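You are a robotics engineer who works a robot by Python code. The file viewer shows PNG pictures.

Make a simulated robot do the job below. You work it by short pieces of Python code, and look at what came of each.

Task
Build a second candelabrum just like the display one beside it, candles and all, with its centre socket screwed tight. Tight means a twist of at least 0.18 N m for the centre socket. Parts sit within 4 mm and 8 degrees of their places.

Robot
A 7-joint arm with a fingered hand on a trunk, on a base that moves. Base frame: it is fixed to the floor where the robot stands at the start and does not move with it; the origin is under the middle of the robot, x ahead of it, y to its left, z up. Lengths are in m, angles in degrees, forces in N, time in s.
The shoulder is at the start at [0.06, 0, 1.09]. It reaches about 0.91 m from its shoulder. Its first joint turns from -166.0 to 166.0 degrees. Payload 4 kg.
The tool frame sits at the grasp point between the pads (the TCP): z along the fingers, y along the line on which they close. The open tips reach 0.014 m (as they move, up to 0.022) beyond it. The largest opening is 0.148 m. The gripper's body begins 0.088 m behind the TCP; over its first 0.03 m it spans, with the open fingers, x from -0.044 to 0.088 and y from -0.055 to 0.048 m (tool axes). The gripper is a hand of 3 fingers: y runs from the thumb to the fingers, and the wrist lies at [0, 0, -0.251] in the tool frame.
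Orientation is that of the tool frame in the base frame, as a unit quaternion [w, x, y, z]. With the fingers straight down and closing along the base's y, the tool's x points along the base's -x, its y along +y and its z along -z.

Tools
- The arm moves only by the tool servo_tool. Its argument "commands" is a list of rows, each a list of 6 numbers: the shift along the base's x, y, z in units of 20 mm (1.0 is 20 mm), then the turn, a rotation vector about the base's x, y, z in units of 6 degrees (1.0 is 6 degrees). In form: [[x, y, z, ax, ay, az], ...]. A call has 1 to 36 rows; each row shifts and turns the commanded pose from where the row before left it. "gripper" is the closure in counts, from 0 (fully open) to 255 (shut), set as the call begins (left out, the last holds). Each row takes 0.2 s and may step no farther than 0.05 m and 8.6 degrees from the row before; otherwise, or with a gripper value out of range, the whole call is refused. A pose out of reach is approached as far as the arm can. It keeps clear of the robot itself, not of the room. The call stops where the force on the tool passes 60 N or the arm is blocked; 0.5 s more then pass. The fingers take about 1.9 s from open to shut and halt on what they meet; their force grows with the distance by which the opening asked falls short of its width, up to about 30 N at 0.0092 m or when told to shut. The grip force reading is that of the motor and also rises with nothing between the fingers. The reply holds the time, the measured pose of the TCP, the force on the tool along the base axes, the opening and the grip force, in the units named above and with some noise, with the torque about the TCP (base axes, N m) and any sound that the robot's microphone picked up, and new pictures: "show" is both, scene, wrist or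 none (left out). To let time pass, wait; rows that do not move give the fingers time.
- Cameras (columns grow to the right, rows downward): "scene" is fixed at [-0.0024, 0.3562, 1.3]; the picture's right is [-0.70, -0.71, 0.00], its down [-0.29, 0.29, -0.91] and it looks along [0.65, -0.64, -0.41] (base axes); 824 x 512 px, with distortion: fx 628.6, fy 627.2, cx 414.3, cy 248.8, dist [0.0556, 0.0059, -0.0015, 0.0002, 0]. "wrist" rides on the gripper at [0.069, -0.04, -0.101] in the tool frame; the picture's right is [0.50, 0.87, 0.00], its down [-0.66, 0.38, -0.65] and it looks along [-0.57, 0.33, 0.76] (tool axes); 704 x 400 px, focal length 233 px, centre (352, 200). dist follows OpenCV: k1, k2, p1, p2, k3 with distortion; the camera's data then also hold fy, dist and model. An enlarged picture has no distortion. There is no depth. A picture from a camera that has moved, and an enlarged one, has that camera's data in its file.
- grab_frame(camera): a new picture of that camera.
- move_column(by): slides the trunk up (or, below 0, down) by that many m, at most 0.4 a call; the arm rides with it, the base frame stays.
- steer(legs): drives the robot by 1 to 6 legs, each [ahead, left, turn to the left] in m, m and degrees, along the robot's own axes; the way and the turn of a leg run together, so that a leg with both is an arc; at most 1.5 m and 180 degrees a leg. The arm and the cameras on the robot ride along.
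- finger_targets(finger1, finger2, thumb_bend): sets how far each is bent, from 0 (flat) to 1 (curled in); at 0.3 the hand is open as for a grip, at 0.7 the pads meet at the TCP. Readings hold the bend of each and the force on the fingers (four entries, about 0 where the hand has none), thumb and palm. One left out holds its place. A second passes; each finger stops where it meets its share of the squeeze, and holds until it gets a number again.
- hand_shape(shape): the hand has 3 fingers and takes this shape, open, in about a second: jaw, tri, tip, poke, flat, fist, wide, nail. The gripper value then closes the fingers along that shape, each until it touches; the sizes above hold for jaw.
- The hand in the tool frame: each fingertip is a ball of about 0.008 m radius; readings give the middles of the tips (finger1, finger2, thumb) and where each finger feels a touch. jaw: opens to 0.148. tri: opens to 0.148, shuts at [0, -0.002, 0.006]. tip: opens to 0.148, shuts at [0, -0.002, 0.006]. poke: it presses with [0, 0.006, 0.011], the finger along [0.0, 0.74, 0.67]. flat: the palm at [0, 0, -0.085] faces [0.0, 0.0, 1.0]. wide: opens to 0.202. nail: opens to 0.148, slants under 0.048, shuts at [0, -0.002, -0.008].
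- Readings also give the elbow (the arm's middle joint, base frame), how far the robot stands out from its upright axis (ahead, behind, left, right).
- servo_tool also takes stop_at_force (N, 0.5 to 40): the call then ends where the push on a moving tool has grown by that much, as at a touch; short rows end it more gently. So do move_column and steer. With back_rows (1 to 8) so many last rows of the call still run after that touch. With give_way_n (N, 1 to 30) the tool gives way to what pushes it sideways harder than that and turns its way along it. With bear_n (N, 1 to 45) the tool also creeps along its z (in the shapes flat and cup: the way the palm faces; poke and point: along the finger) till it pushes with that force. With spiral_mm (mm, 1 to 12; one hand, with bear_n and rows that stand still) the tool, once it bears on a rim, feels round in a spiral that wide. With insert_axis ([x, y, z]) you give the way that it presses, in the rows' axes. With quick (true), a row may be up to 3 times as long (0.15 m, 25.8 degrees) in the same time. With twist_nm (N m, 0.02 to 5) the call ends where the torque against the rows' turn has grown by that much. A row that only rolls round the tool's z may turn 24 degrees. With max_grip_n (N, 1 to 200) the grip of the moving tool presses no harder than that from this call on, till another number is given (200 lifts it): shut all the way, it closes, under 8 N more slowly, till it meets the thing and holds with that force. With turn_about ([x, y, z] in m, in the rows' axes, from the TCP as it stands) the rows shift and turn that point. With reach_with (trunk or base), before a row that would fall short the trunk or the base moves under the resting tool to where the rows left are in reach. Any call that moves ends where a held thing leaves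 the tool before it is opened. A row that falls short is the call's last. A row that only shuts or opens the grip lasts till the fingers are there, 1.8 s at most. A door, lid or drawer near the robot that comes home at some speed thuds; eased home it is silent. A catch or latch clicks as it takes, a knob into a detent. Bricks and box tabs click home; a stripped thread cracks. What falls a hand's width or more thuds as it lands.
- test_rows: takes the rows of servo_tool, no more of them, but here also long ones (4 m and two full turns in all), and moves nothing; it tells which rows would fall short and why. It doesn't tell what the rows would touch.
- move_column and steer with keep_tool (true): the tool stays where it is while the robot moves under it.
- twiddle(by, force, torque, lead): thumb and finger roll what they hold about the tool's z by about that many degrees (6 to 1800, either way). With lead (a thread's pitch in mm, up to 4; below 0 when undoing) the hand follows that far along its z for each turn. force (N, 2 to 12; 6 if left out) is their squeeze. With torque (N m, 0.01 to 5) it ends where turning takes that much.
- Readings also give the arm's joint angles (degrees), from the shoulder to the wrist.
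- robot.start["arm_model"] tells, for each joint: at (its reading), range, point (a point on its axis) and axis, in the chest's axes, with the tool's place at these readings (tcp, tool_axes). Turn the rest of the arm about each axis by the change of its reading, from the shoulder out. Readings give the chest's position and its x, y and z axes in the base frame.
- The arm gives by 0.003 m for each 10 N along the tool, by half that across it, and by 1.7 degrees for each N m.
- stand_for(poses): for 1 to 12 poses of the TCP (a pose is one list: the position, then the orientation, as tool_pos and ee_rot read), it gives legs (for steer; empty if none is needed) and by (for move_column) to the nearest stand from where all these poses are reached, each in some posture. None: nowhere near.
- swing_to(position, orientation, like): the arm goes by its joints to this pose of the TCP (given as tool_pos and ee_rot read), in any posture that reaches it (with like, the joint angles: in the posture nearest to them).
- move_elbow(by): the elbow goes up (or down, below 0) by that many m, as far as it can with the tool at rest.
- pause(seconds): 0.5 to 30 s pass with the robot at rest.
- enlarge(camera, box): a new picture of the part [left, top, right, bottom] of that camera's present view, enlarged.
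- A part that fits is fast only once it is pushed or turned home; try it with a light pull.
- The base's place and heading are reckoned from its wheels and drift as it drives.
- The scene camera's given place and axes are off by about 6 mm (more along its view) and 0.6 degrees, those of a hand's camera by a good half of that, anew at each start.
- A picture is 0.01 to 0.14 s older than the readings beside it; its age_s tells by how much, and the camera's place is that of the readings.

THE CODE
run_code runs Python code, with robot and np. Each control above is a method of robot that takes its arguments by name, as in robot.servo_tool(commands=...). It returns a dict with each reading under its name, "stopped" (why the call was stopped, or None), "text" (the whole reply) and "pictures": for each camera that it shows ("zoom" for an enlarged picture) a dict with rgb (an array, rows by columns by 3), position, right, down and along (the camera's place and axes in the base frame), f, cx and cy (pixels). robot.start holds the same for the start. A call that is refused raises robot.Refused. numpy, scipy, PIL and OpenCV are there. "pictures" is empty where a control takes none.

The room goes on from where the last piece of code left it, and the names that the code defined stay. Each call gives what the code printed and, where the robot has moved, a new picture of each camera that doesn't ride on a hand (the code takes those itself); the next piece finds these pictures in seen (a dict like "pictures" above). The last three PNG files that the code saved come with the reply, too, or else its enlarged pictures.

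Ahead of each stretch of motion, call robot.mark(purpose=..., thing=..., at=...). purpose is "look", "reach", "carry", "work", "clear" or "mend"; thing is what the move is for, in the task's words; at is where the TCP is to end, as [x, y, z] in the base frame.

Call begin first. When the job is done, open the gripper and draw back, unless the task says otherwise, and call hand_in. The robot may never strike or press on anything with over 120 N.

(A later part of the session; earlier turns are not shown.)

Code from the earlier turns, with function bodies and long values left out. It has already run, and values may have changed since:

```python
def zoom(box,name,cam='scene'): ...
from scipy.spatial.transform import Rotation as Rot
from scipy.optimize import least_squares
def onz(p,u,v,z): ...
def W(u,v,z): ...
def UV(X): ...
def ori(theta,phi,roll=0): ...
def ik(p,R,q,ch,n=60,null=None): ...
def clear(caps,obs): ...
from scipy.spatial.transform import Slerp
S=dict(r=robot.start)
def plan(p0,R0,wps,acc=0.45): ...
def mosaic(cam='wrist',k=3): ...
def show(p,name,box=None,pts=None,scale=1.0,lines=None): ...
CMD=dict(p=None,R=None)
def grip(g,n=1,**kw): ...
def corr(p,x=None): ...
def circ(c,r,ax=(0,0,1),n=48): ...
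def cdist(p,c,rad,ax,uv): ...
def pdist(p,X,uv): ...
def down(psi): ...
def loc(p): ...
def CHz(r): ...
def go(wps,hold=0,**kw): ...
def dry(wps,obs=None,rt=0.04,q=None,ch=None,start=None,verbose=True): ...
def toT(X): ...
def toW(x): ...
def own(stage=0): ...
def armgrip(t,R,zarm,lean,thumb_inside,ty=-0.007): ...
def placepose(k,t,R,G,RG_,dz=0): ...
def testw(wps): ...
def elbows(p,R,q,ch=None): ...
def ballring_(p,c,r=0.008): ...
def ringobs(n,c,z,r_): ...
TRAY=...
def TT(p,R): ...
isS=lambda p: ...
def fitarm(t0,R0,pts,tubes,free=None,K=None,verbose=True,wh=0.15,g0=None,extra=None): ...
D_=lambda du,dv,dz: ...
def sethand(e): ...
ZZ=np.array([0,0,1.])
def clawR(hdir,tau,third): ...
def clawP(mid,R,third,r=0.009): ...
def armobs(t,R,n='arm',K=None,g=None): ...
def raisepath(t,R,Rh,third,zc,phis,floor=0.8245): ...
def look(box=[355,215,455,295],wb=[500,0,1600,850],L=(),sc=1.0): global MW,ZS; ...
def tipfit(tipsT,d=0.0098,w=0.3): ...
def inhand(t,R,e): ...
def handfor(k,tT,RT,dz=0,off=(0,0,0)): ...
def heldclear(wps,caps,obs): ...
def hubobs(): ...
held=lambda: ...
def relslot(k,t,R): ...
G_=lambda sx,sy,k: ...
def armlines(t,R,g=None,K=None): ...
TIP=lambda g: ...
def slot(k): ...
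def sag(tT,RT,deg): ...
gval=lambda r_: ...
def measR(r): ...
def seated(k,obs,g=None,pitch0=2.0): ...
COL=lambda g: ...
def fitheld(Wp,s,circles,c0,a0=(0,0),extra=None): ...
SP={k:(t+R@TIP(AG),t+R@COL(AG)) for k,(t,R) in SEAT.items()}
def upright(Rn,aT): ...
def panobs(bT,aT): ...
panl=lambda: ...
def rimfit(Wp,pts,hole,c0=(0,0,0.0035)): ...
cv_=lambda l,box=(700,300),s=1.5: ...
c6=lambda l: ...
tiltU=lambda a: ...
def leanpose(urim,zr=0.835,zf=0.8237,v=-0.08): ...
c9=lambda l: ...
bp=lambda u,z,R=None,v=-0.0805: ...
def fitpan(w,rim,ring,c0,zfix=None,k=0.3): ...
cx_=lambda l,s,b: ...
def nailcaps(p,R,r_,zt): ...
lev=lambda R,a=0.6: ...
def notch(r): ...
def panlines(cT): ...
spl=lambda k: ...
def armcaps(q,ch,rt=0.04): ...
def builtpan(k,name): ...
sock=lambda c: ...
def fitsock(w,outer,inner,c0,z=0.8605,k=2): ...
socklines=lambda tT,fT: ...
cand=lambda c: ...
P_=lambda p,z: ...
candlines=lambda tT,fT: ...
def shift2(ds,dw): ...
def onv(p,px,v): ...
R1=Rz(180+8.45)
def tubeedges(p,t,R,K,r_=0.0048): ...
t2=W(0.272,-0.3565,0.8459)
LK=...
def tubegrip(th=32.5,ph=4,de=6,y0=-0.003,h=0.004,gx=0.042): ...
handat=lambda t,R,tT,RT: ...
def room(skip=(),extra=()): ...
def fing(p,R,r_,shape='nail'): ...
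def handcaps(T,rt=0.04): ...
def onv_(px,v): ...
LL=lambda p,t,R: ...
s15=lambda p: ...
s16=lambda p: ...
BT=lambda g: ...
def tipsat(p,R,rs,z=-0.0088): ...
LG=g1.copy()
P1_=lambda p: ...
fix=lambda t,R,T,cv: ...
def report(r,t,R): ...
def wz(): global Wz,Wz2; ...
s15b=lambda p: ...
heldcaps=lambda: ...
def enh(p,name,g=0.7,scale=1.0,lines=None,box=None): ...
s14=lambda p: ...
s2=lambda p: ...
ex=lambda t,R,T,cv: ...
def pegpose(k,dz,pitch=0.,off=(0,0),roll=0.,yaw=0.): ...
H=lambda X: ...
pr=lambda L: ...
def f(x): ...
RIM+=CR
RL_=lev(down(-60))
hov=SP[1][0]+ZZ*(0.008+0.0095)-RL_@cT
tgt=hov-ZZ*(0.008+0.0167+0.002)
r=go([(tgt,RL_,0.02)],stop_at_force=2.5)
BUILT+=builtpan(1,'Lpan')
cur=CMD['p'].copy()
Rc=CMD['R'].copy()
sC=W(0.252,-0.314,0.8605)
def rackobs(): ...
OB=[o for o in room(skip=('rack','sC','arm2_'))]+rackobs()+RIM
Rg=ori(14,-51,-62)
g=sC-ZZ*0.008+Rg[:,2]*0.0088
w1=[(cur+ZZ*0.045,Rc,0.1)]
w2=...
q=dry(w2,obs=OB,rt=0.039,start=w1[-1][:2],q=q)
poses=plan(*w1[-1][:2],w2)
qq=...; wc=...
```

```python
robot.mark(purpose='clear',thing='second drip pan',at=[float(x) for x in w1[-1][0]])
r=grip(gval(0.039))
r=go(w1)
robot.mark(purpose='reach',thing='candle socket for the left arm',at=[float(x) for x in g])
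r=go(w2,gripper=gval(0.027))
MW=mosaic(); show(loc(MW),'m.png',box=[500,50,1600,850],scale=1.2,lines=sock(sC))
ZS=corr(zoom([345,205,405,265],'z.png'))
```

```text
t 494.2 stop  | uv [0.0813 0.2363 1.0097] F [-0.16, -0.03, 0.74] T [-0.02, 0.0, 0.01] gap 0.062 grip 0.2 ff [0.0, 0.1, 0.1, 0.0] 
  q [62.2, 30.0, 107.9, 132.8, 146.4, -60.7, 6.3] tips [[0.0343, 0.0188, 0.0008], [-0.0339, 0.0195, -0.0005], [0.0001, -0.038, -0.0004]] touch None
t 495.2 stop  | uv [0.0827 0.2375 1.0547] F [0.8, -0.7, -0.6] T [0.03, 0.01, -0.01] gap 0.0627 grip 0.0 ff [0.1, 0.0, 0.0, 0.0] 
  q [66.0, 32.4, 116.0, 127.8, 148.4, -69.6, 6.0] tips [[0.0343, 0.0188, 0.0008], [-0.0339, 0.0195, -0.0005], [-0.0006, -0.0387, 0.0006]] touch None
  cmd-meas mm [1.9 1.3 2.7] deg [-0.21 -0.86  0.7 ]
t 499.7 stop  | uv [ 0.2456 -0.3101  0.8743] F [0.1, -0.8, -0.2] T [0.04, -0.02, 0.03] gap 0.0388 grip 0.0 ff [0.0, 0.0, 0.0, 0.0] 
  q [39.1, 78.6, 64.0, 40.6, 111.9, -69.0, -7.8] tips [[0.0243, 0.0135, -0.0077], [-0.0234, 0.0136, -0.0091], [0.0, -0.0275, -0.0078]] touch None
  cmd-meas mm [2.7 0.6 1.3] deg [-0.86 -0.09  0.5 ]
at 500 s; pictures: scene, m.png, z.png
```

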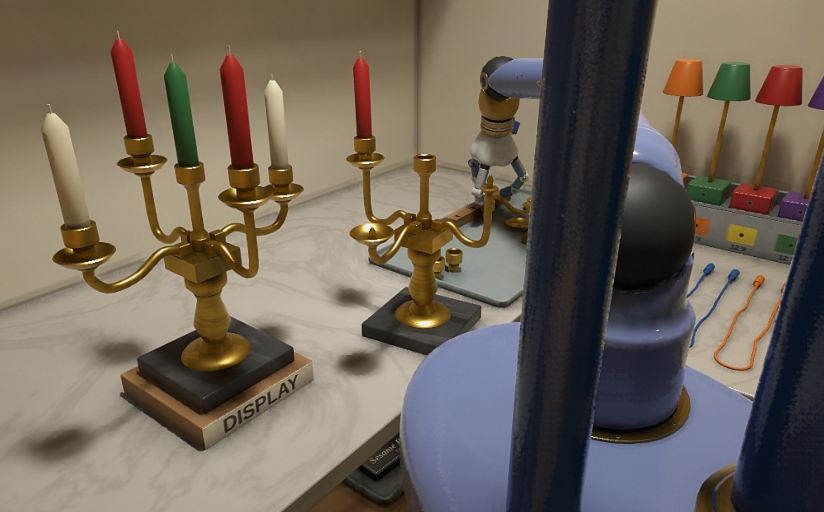

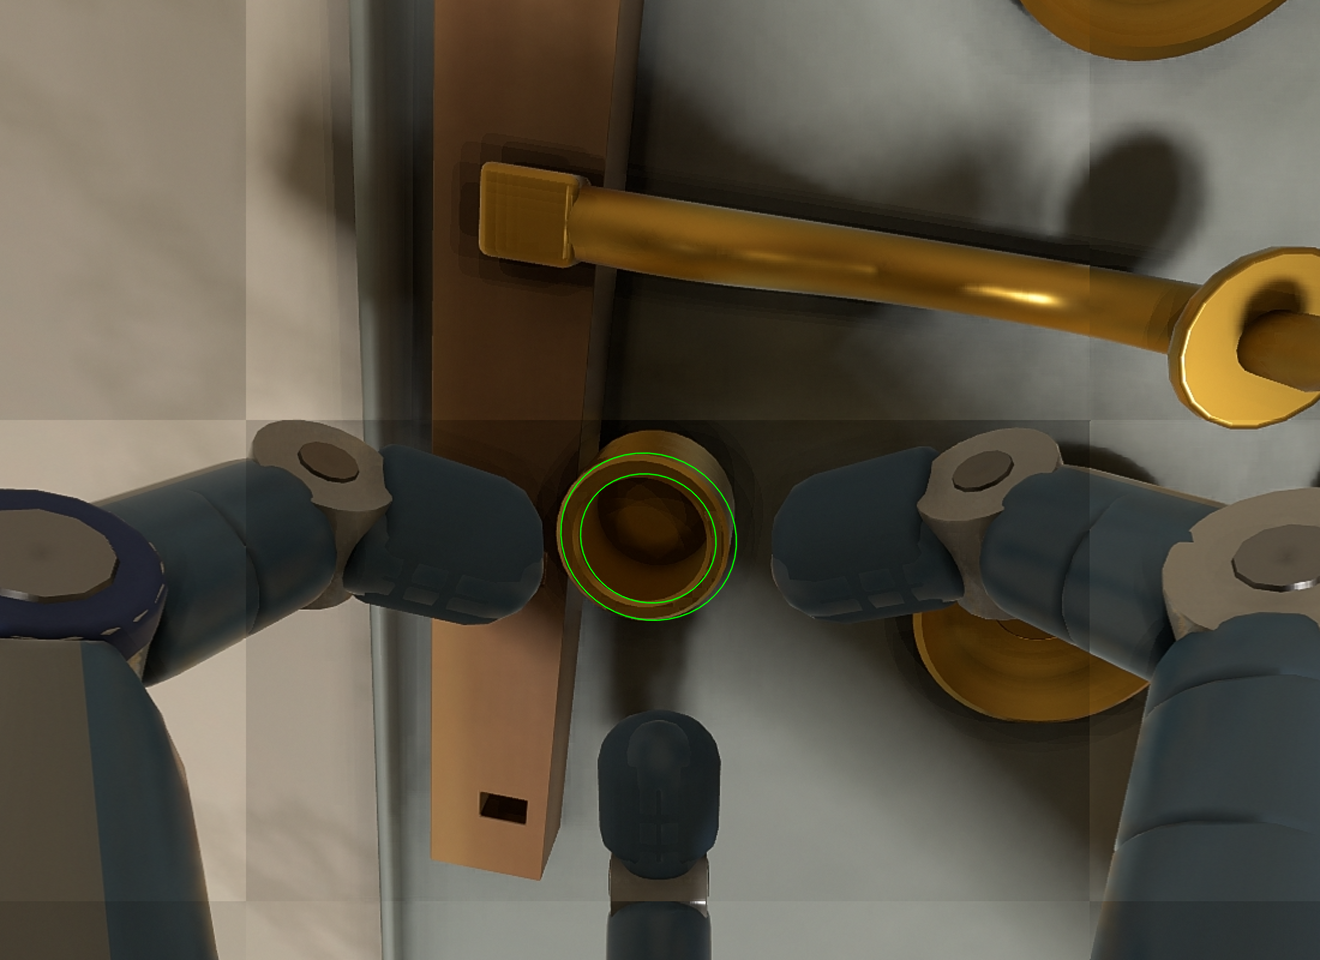

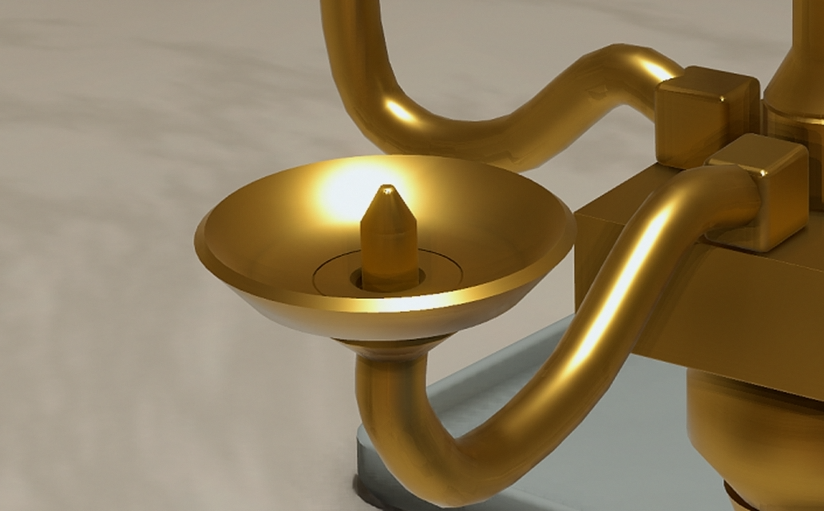

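```python
w=loc(MW); B_=[500,50]
Wz=robot.enlarge(camera='wrist',box=[300,125,400,200])['pictures']['zoom']; enh(loc(Wz),'m.png',g=0.7,scale=1.5)
for z in (0.8455,): print([UV(onz(w,*cx_(p_,1.2,B_),z))[:2].round(4).tolist() for p_ in [(433,100),(432,858),(541,880),(582,420),(615,30),(503,808)]])
MWsC=w
show(w,'m2.png',box=[700,50,1900,700],scale=1.2,lines=LL(w,t2,R1))
```

```text
[[0.2935, -0.3706], [0.2947, -0.2186], [0.2681, -0.2183], [0.2674, -0.3277], [0.2673, -0.3821], [0.278, -0.2381]]
at 500 s; pictures: m.png, m2.png
```

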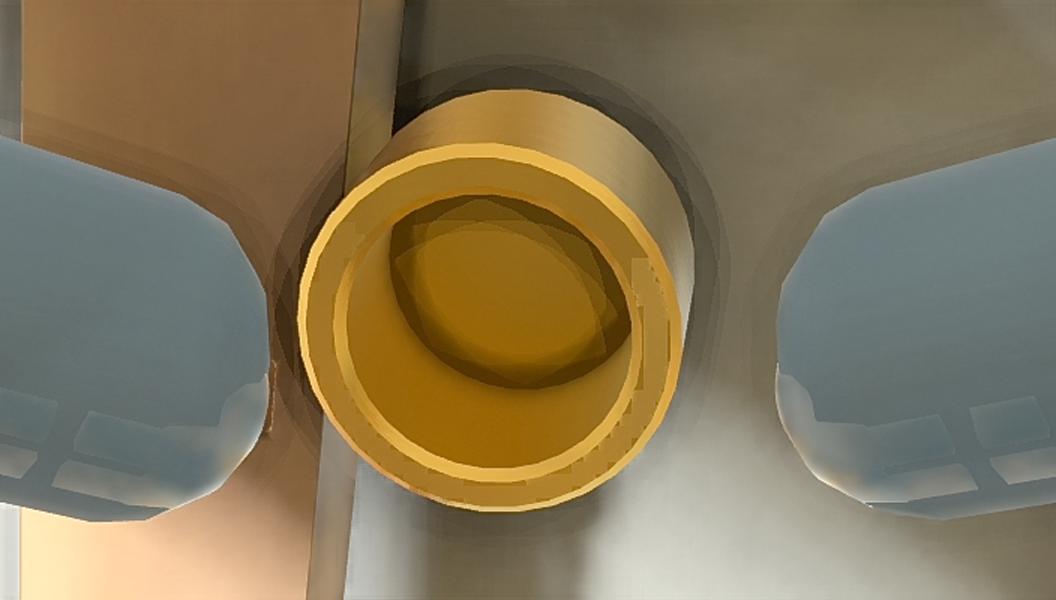

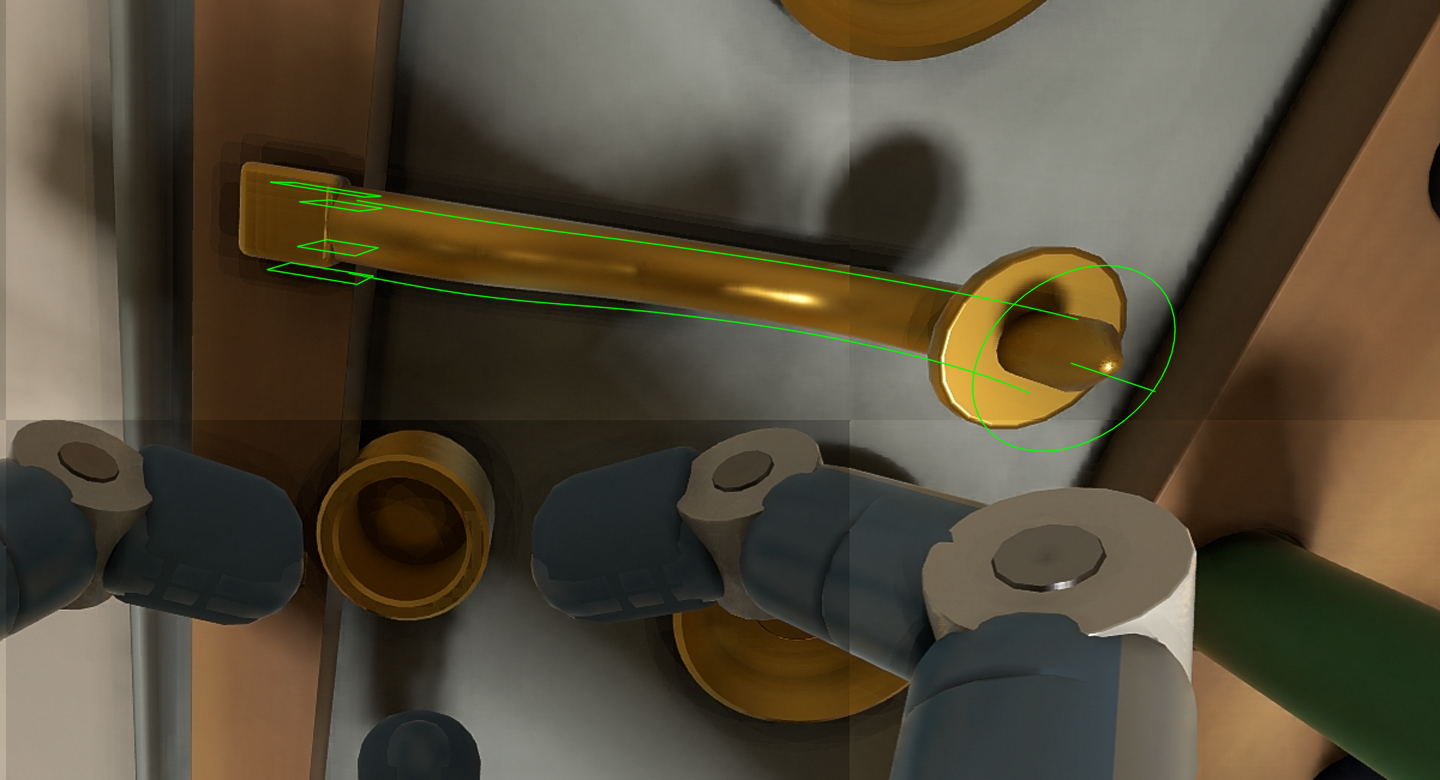

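```python
wz_=loc(Wz)
outer=s15([(299,320),(315,238),(365,177),(430,148),(495,143),(560,160),(625,205),(670,270),(683,345),(660,430),(600,490),(510,512),(420,495),(350,446),(312,385)])
inner=s15([(333,325),(355,255),(410,203),(485,186),(560,207),(620,260),(645,330),(625,410),(570,465),(495,480),(410,458),(355,400)])
sCm=fitsock(wz_,outer,inner,sC,k=0.5)
b1=[700,50]
ta,Ra,ga,ea=fitarm(t2,R1,[(w,(LG[6],0,LG[7]),cx_((1112,368),1.2,b1))],[],K=LK,g0=LG,wh=5,extra=lambda t,R,T,cv:np.r_[cdist(cv(w),t+R@[LG[6],0,LG[9]],0.0108,R[:,2],cx_([(941,365),(960,300),(1010,257),(1065,247),(1115,272),(1126,305),(1065,412),(1010,428),(960,412)],1.2,b1)),pdist(cv(w),t+R@[LG[11],0,LG[2]],cx_((286,212),1.2,b1)),(t[2]-0.8455)*0.5,R[2,1]*0.02,R[2,0]*0.02])
g=sCm-ZZ*0.009+Rg[:,2]*0.0088
dry([(g,Rg,0.04)],obs=OB,rt=0.027)
r=go([(g,Rg,0.04)],stop_at_force=4)
MW=mosaic(); show(loc(MW),'m.png',box=[700,300,1400,850],scale=1.6,lines=sock(sCm))
```

```text
socket top [ 0.2529 -0.3136  0.8608] [-0.1  0.1  0.2  0.1  0.1  0.  -0.1  0.  -0.1  0.2  0.3  0.1  0.1  0.1 -0.   0.  -0.2 -0.1 -0.  -0.   0.1  0.1 -0.2 -0.  -0.2  0.1 -0.   0.1]
arm [ 0.2768 -0.3586  0.8452] axes(uv)
 [[-1.    -0.007 -0.015]
 [ 0.007 -1.    -0.005]
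 [-0.015 -0.005  1.   ]] 
 hand err [ 0. -0.  0.] [-0.1   0.05 -0.  ] g [  6.6   5.6  12.8   4.6   3.1  20.1 100.7  40.1   4.8  23.2  11.1   1.1] 
 res [-0.1 -0.2 -0.3  0.3  0.4  0.1 -0.1 -0.3  0.3  0.1 -0.1 -0.2 -0.  -0.2 -0.1 -0.3]
rows 5 ikerr 0.0000 clear 0.0036 ('th', 'rack') q_end [ 35.  84.  64.  31. 112. -69. -12.] elbow [-0.027 -0.053  1.113] margin [127.  34.  83.  29.  52.  45. 160.] maxstep 2.0
 test: every row is in reach
t 501.3 stop  | uv [ 0.2518 -0.3162  0.8398] F [0.4, -0.3, 0.1] T [-0.02, 0.01, -0.02] gap 0.0388 grip 0.1 ff [0.1, 0.0, 0.0, 0.1] 
  q [36.2, 83.0, 63.5, 34.1, 111.4, -67.6, -10.7] tips [[0.0243, 0.0135, -0.0077], [-0.0234, 0.0136, -0.0091], [0.0, -0.0275, -0.0078]] touch None
  cmd-meas mm [2.3 1.6 3.1] deg [-0.79 -0.13  0.33]
at 501 s; pictures: scene, m.png
```

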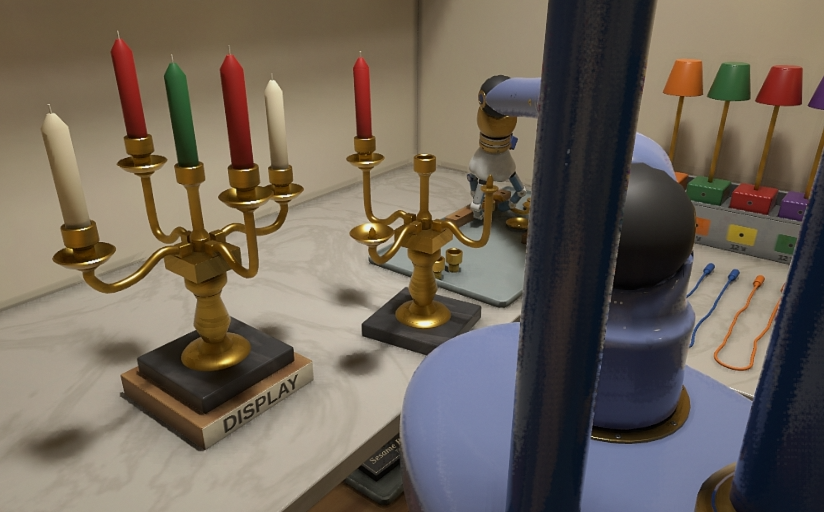

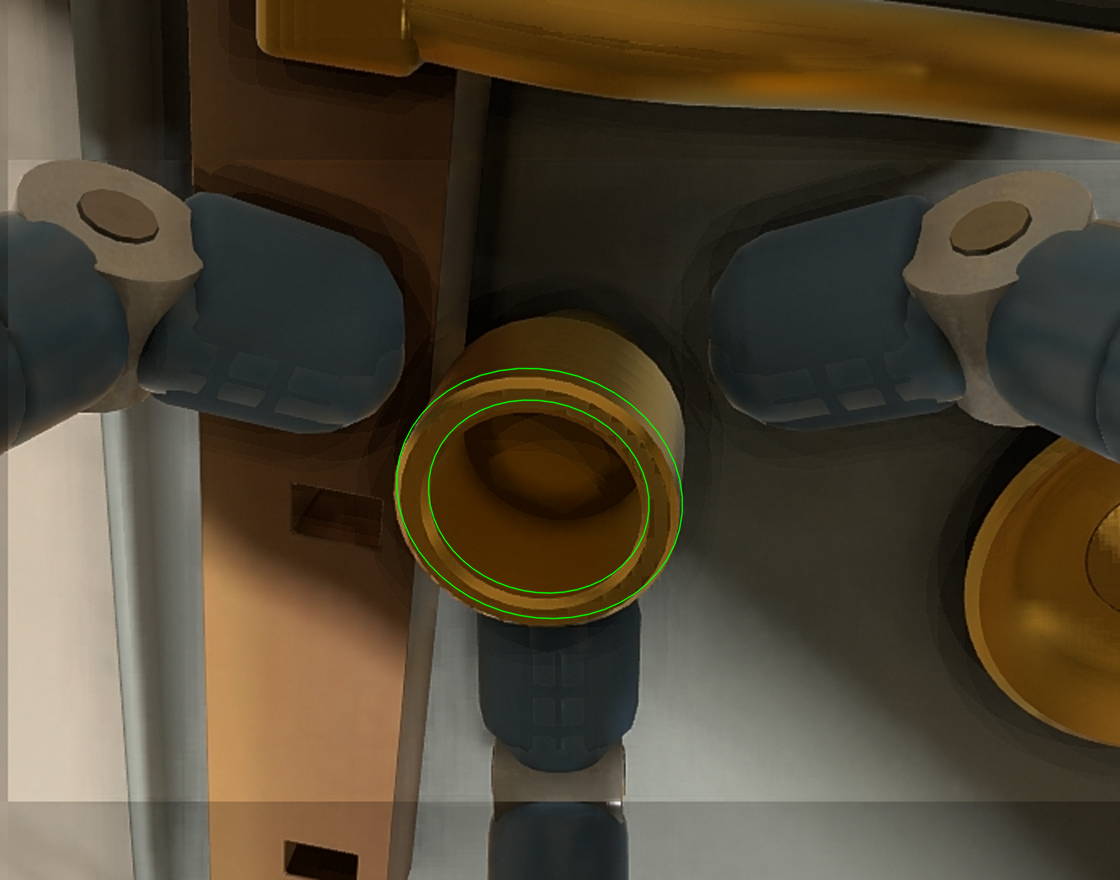

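```python
g=g+ZZ*0.0012
r=go([(g,Rg,0.02)],hold=4,gripper=255,max_grip_n=9)
r=grip(255,n=3); notch(r)
print([UV(toW(x)).round(4) for x in r['touch'] if x])
MW=mosaic(); show(loc(MW),'m.png',box=[700,300,1400,850],scale=1.6,lines=sock(sCm))
```

```text
t 502.6 stop  | uv [ 0.2525 -0.3167  0.8417] F [-0.11, 0.04, 0.13] T [0.02, -0.01, -0.01] gap 0.026 grip 6.3 ff [5.3, 5.8, 4.7, 0.0] 
  q [36.2, 82.9, 63.5, 34.2, 111.4, -67.6, -10.6] tips [[0.0163, 0.0097, -0.0086], [-0.0168, 0.0094, -0.0082], [0.0002, -0.0209, -0.009]] touch [[0.0125, 0.0075, -0.0087], [-0.012, 0.0068, -0.0069], [-0.0008, -0.0167, -0.0109]]
  cmd-meas mm [1.6 1.5 2.6] deg [-0.83 -0.23  0.43]
t 503.3 stop  | uv [ 0.2525 -0.3167  0.8419] F [-0.01, 0.08, 0.94] T [-0.02, -0.03, -0.01] gap 0.0256 grip 6.8 ff [4.3, 4.6, 3.9, 0.1] 
  q [36.2, 82.9, 63.5, 34.2, 111.4, -67.6, -10.6] tips [[0.0163, 0.0097, -0.0086], [-0.0168, 0.0094, -0.0082], [0.0002, -0.0209, -0.009]] touch [[0.0123, 0.0067, -0.0082], [-0.0119, 0.0062, -0.0069], [-0.0011, -0.0156, -0.0095]]
  tip r 19.0 z -8.6 touch r 14.0 z -8.2  angle -5
  tip r 19.3 z -8.2 touch r 13.4 z -6.9  angle -13
  tip r 20.9 z -9.0 touch r 15.6 z -9.5  angle 5
[array([ 0.242 , -0.3224,  0.8524]), array([ 0.2523, -0.3008,  0.8485]), array([ 0.2673, -0.3182,  0.8569])]
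at 503 s; pictures: scene, m.png
```

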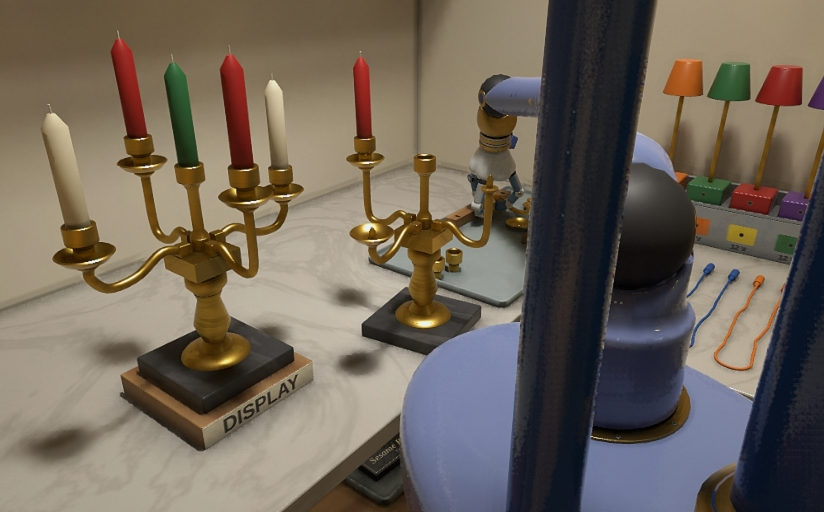

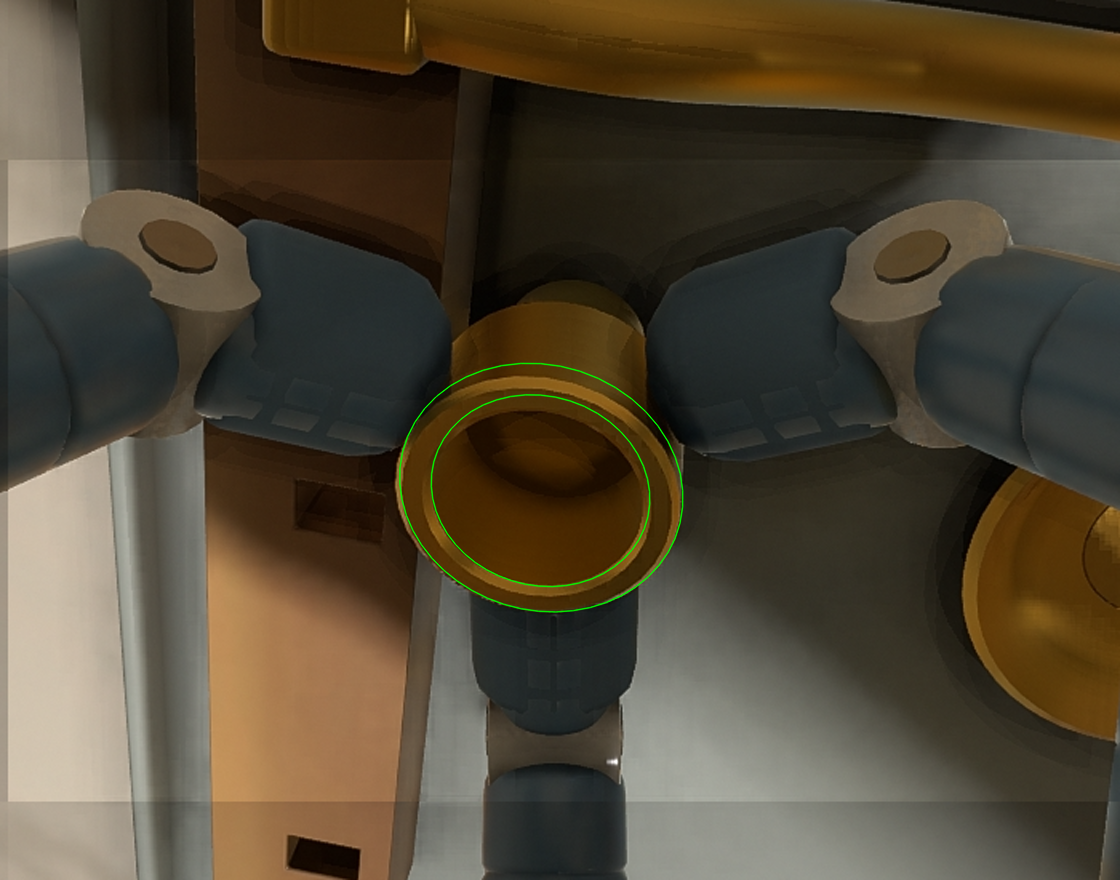

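```python
robot.mark(purpose='carry',thing='candle socket to the left arm',at=[float(x) for x in SP[1][1]+ZZ*0.022])
r=go([(g+ZZ*0.07+W(-0.012,0.012,0)-W(0,0,0),Rg,0.12)]); notch(r)
TRAY[:]=[o for o in TRAY if o[0]!='sC']
Wz=robot.enlarge(camera='wrist',box=[295,140,405,225])['pictures']['zoom']; enh(loc(Wz),'m.png',g=0.65,scale=1.6)
ZS=corr(zoom([465,160,525,220],'z.png'))
```

```text
t 504.5 stop  | uv [ 0.238  -0.3049  0.9126] F [0.0, -0.3, -0.6] T [0.02, -0.03, 0.0] gap 0.0262 grip 6.3 ff [4.4, 4.6, 4.2, 0.0] 
  q [41.4, 74.2, 65.1, 44.7, 113.0, -71.1, -6.5] tips [[0.0174, 0.0092, -0.0091], [-0.0168, 0.0094, -0.0082], [0.0002, -0.0209, -0.009]] touch [[0.0121, 0.0078, -0.0093], [-0.0119, 0.0073, -0.0069], [-0.0015, -0.0156, -0.01]]
  cmd-meas mm [3.1 2.5 1.8] deg [-0.96 -0.24  0.32]
  tip r 19.7 z -9.1 touch r 14.4 z -9.3  angle 2
  tip r 19.3 z -8.2 touch r 14.0 z -6.9  angle -14
  tip r 20.9 z -9.0 touch r 15.7 z -10.0  angle 11
at 505 s; pictures: scene, m.png, z.png
```

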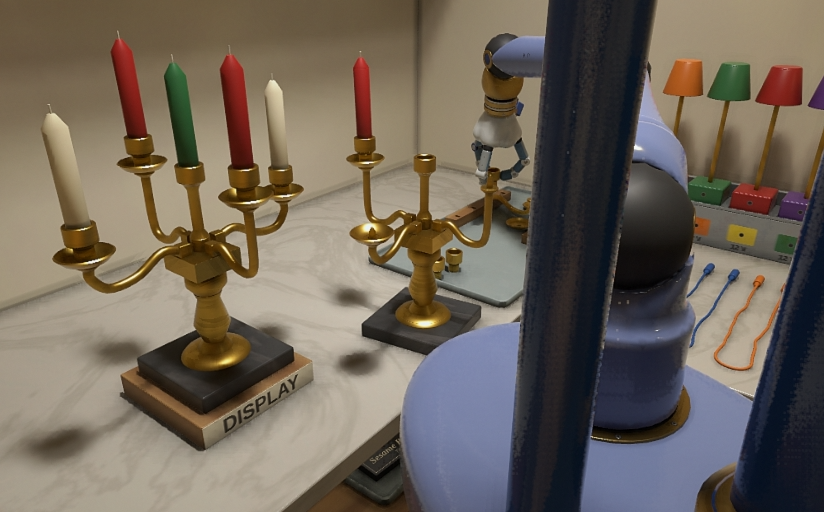

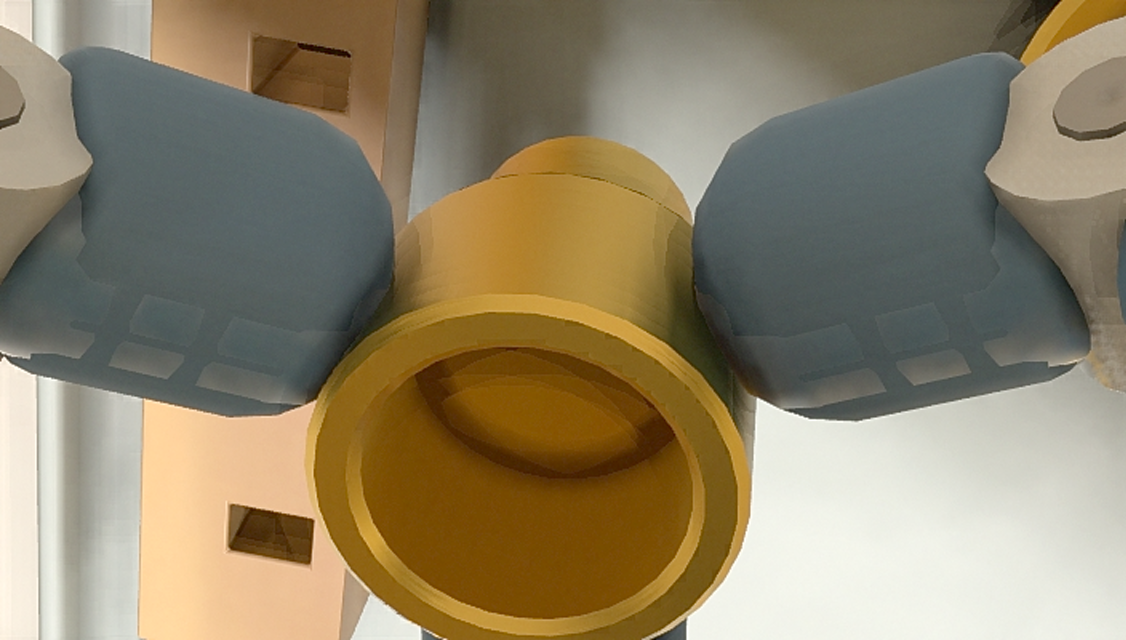

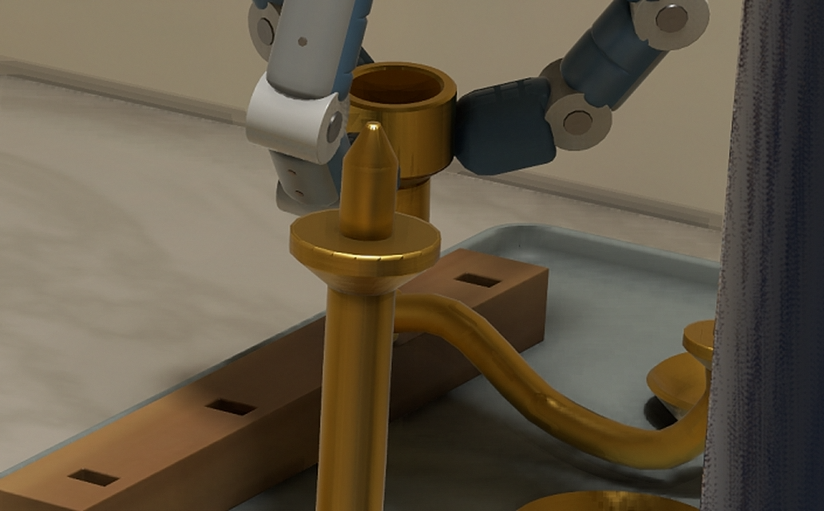

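```python
def fitheld(w,outer,inner,foot,c0,ax0,extra=None):
    def un(x):
        a=ax0+np.r_[x[3:5],0]; return x[:3],a/np.linalg.norm(a)
    def f(x):
        c,a=un(x); o=[cdist(w,c-a*0.0006,0.0144,a,outer),cdist(w,c,0.0116,a,inner),cdist(w,c-a*0.0352,0.009,a,foot)]
        if extra: o.append(extra(c,a))
        return np.concatenate(o)*1000
    rr=least_squares(f,np.r_[c0,0,0],x_scale=0.001); c,a=un(rr.x); tT=toT(c); fT=toT(c-a*0.0352)
    print('top in tool',(tT*1000).round(1),'foot',(fT*1000).round(1),'tilt in hand %.1f world %.1f'%(np.degrees(np.arccos((fT-tT)[2]/0.0352)),np.degrees(np.arccos(a[2]))),rr.fun.round(1)); return tT,fT
wz_=loc(Wz)
outer=s16([(307,450),(322,390),(365,338),(430,306),(505,293),(590,307),(665,345),(725,405),(751,475),(742,540),(700,605),(430,633),(360,585),(320,520)])
inner=s16([(347,465),(370,400),(430,352),(510,338),(600,360),(670,415),(705,490),(688,565),(630,618),(560,632),(470,620),(385,560)])
foot=s16([(495,173),(530,147),(578,135),(630,146),(672,178),(692,215)])
tT,fT=fitheld(wz_,outer,inner,foot,toW([0,0,-0.017]),ZZ.copy())
def upright(tT,fT,R0):
    "smallest turn of R0 that makes the held axis vertical"
    a=R0@(tT-fT); a/=np.linalg.norm(a); v=np.cross(a,ZZ); s=np.linalg.norm(v); return Rot.from_rotvec(v/max(s,1e-9)*np.arctan2(s,a[2])).as_matrix()@R0
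```

```text
top in tool [  0.5  -1.9 -17.9] foot [-1.   3.7 16.8] tilt in hand 9.5 world 5.2 [-0.1  0.   0.1 -0.1  0.  -0.  -0.1  0.1  0.1 -0.1 -0.   0.1  0.1 -0.1 -0.   0.   0.1  0.1 -0.1 -0.2 -0.   0.1  0.2 -0.1 -0.1 -0.2  0.  -0.   0.1  0.  -0.
 -0.1]
at 505 s; pictures: none, as the robot has not moved
```

```python
RS=upright(tT,fT,down(-130)); hov=SP[1][0]+ZZ*0.008-RS@fT
mid=lambda Ra,Rb,s:Slerp([0,1],Rot.from_matrix([Ra,Rb]))(s).as_matrix()
wps=[(W(0.20,-0.24,1.03),mid(Rg,RS,0.2)),(W(0.10,-0.05,1.135),mid(Rg,RS,0.7),0.24),(W(0.08,0.19,1.135),RS,0.24),(hov+ZZ*0.03,RS,0.15,0.015),(hov,RS,0.06)]
q=dry(wps,obs=room()+RIM,rt=0.021)
heldclear(wps,[('sock',tT,fT,0.01)],room(skip=('L','Lpan','Lcollar')))
q=dry([(hov-ZZ*0.022,RS)],obs=room(),rt=0.021,start=(hov,RS),q=q)
```

```text
rows 20 ikerr 0.0000 clear 0.0277 ('f2', 'L') q_end [ 95.  15. 138. 131. 158. -58.  66.] elbow [-0.219  0.17   1.423] margin [ 65.  45.   7.  16.   6.  38. 105.] maxstep 9.0
 test: every row is in reach
 held clear (np.float64(0.0311), 'sock', 'ccup')
rows 2 ikerr 0.0000 clear 0.0064 ('f2', 'Lpan') q_end [ 95.  12. 136. 134. 158. -53.  66.] elbow [-0.21   0.181  1.425] margin [ 69.  96.  10.  13.   6.  59. 106.] maxstep 2.0
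at 505 s; pictures: scene
```

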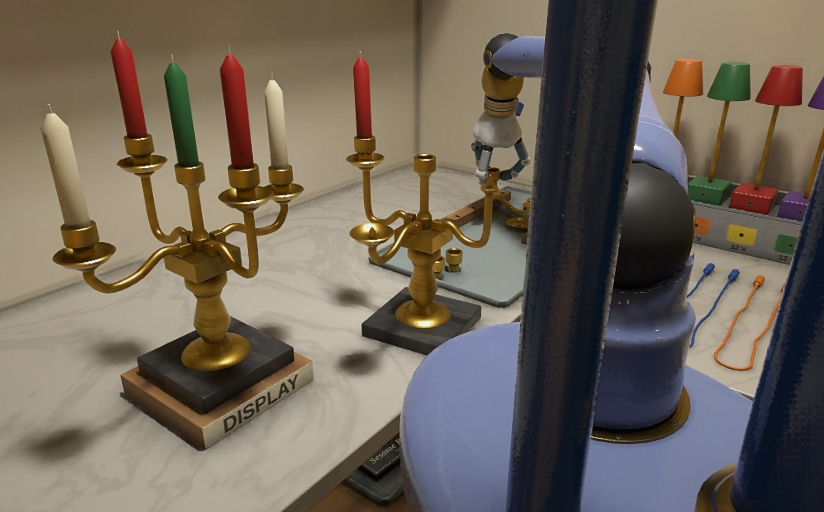

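```python
r=go(wps); notch(r)
Wz=robot.enlarge(camera='wrist',box=[295,120,405,235])['pictures']['zoom']; enh(loc(Wz),'m.png',g=0.65,scale=2,lines=socklines(tT,fT)+spl(1))
ZS=corr(zoom([340,185,410,250],'z.png')); enh(ZS,'z.png',g=0.7,scale=1.5,lines=socklines(tT,fT)+spl(1))
```

```text
t 509.0 stop  | uv [0.0837 0.2361 1.0425] F [-0.1, -0.4, -0.5] T [-0.03, -0.01, 0.03] gap 0.0258 grip 6.1 ff [3.8, 4.7, 4.4, 0.1] 
  q [65.5, 28.7, 119.4, 132.4, 141.7, -67.3, 84.5] tips [[0.0174, 0.0092, -0.0091], [-0.0181, 0.0073, -0.0081], [0.0001, -0.0218, -0.0088]] touch [[0.0108, 0.0063, -0.0094], [-0.0135, 0.0056, -0.0081], [-0.0008, -0.0159, -0.0102]]
  cmd-meas mm [3.2 0.8 3.3] deg [-0.96 -0.13  0.46]
  tip r 19.7 z -9.1 touch r 12.5 z -9.4  angle 2
  tip r 19.5 z -8.1 touch r 14.6 z -8.1  angle 0
  tip r 21.8 z -8.8 touch r 15.9 z -10.2  angle 13
at 509 s; pictures: scene, m.png, z.png
```

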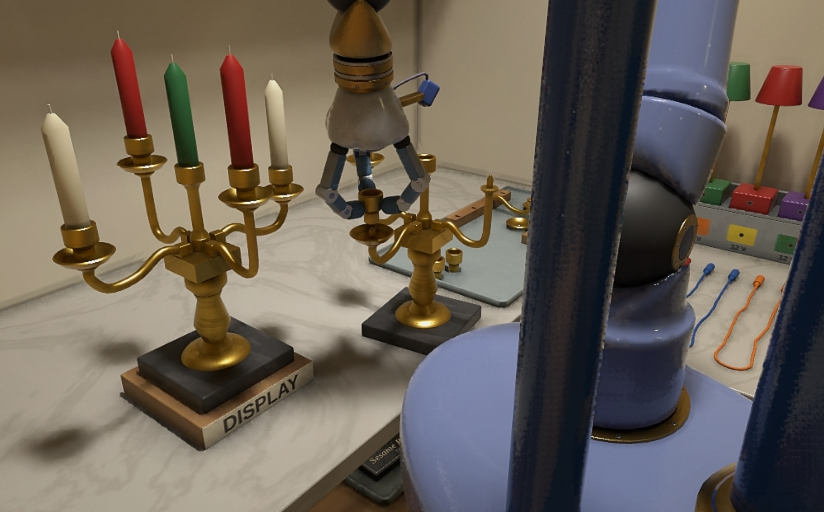

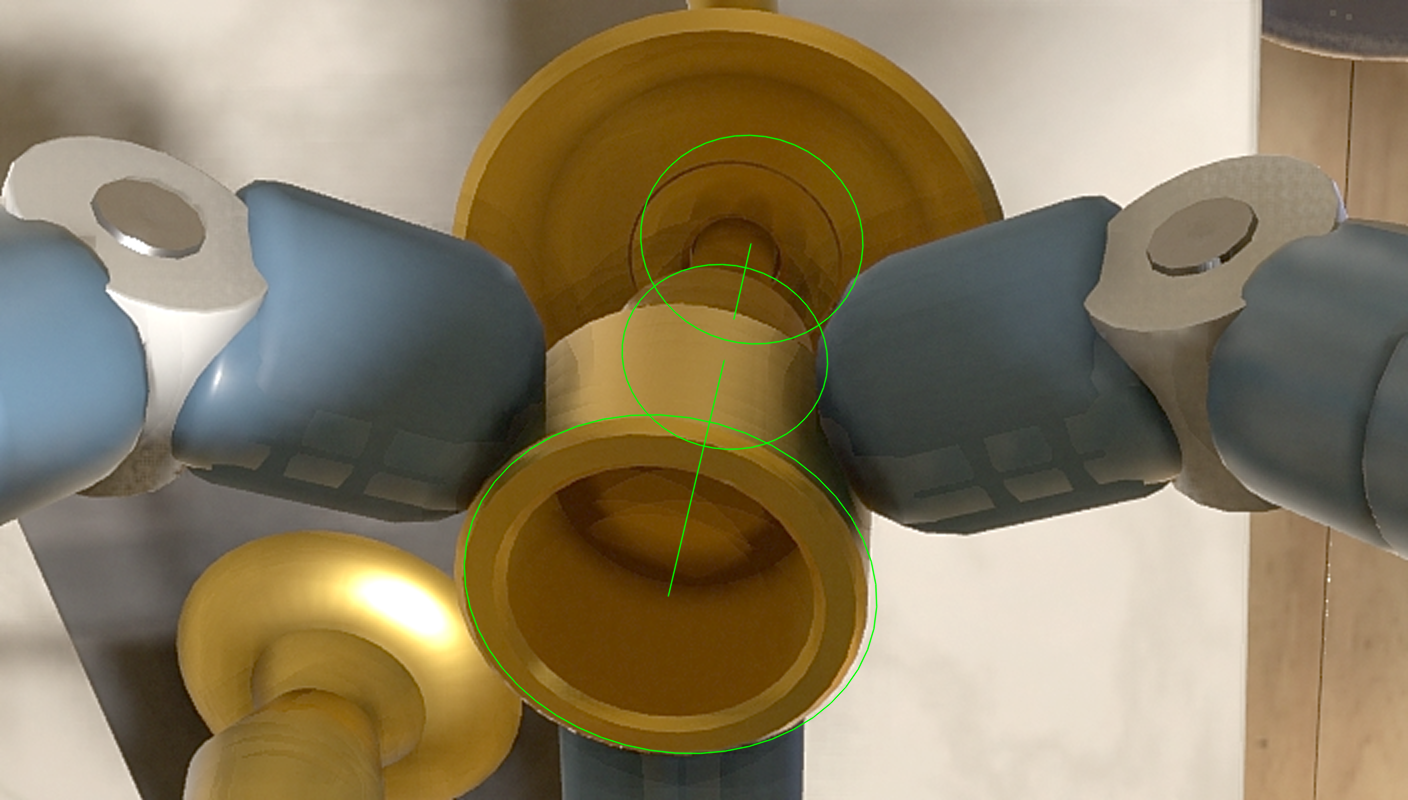

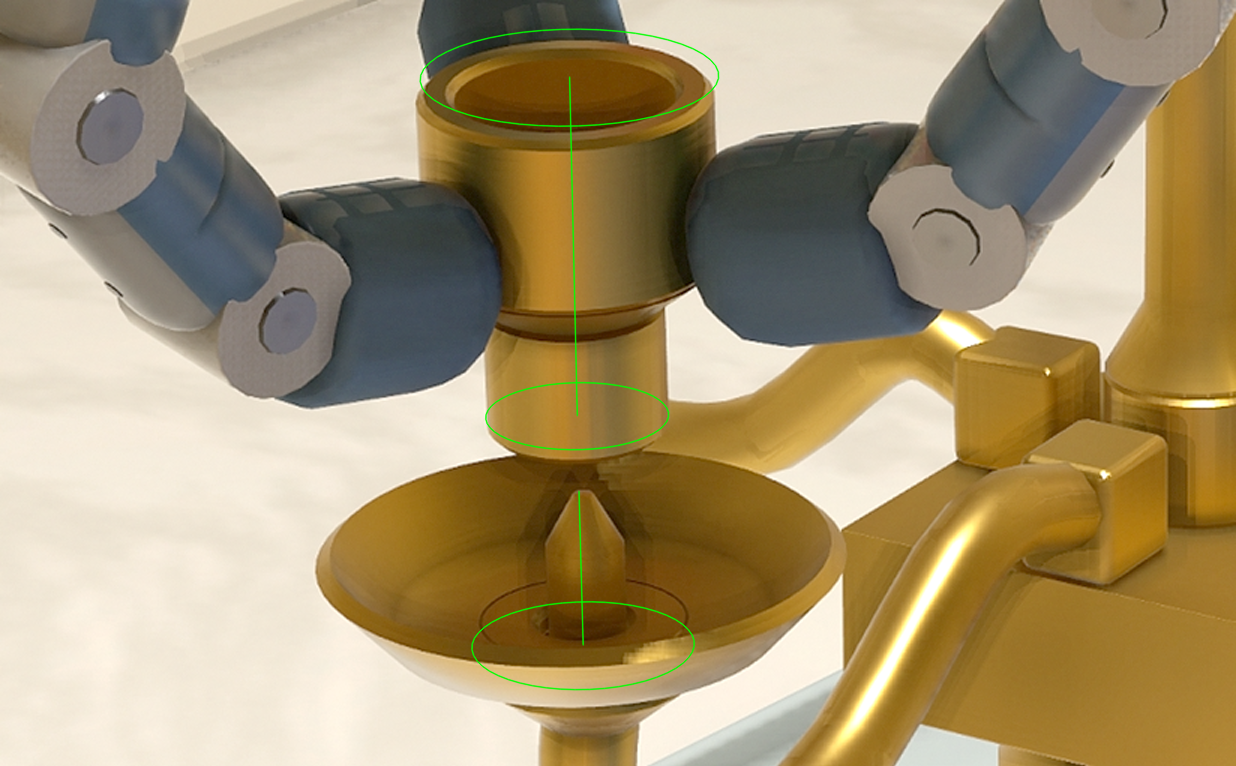

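```python
MW=mosaic(); d=shift2(0.0008,-0.0008)
tgt=hov+d-ZZ*(0.008+0.0167-0.0033+0.001)
r=go([(hov+d-ZZ*0.004,RS,0.02,0.002),(tgt,RS,0.02)],stop_at_force=3); notch(r)
ZS=corr(zoom([340,195,410,260],'z.png')); enh(ZS,'z.png',g=0.7,scale=1.3,lines=spl(1)+[circ(SP[1][1]+ZZ*0.0385,0.0144)])
```

```text
shift mm [ 0.7 -1.8] cond 2.3
t 510.6 stop stopped in row 6: the force on the tool changed by as much as was asked; the commanded pos | uv [0.0834 0.2339 1.0303] F [-1.0, 1.4, -0.5] T [0.01, -0.03, -0.02] gap 0.0261 grip 8.6 ff [4.7, 6.4, 4.6, 0.1] 
  q [64.6, 28.1, 116.9, 133.7, 140.7, -64.7, 84.6] tips [[0.0174, 0.0092, -0.0091], [-0.0176, 0.0088, -0.0094], [0.0, -0.021, -0.0098]] touch [[0.0111, 0.0065, -0.0087], [-0.0136, 0.0069, -0.0065], [-0.0016, -0.0161, -0.01]]
  stopped at [0.0866 0.234  1.033 ] short of the end by mm [ 0.   0.  -9.5]
  tip r 19.7 z -9.1 touch r 12.9 z -8.7  angle -3
  tip r 19.7 z -9.4 touch r 15.3 z -6.5  angle -33
  tip r 21.0 z -9.8 touch r 16.2 z -10.0  angle 2
at 511 s; pictures: scene, z.png
```

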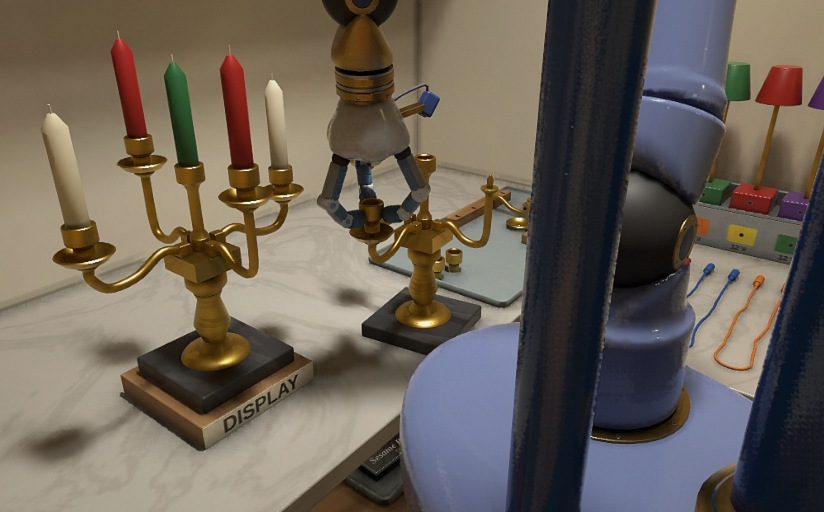

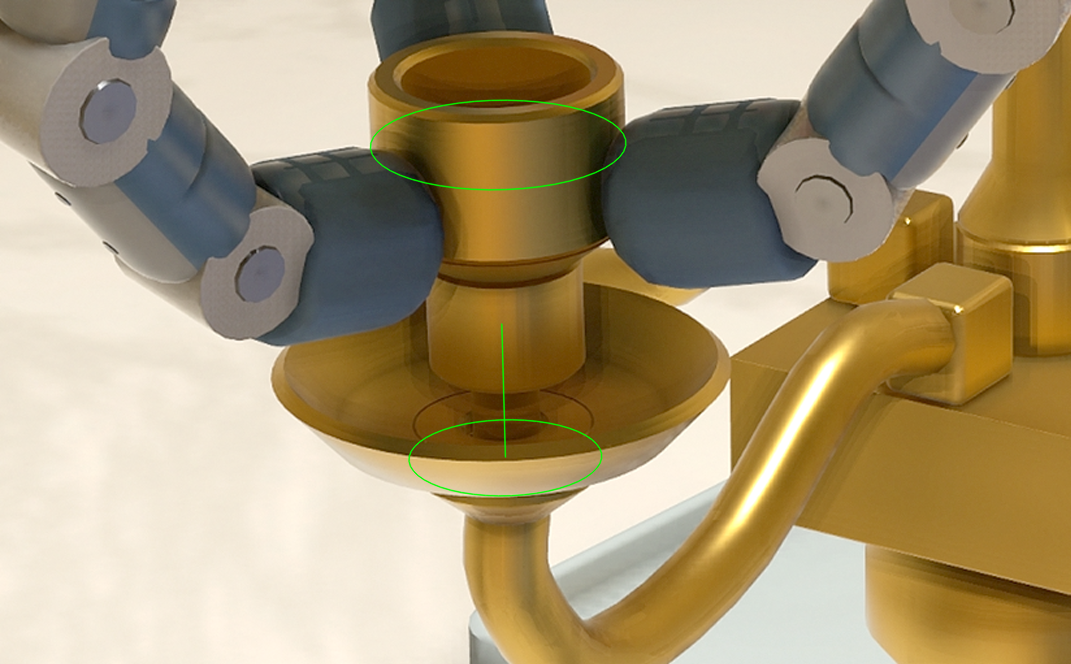

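```python
d2=np.array([-0.0006,0.001,0]); tgt=tgt+d2
r=go([(CMD['p']+d2-ZZ*0.001,RS,0.02,0.001),(tgt,RS,0.016)],stop_at_force=3.5); notch(r)
ZS=corr(zoom([340,195,410,260],'z.png')); enh(ZS,'z.png',g=0.7,scale=1.3,lines=spl(1)+[circ(SP[1][1]+ZZ*0.0385,0.0144)])
```

```text
t 511.7 stop  | uv [0.083  0.2346 1.0217] F [-0.6, 1.4, 1.0] T [0.01, 0.0, 0.0] gap 0.0264 grip 6.5 ff [3.6, 5.1, 4.0, 0.0] 
  q [63.7, 27.3, 115.4, 134.7, 140.3, -62.9, 85.1] tips [[0.0174, 0.0092, -0.0091], [-0.0176, 0.0088, -0.0094], [0.0, -0.021, -0.0098]] touch [[0.0115, 0.0073, -0.0093], [-0.0135, 0.006, -0.0061], [-0.0019, -0.0164, -0.0097]]
  cmd-meas mm [2.9 1.4 1.8] deg [-0.96 -0.13  0.58]
  tip r 19.7 z -9.1 touch r 13.6 z -9.3  angle 2
  tip r 19.7 z -9.4 touch r 14.8 z -6.1  angle -34
  tip r 21.0 z -9.8 touch r 16.5 z -9.7  angle -1
at 512 s; pictures: scene, z.png
```

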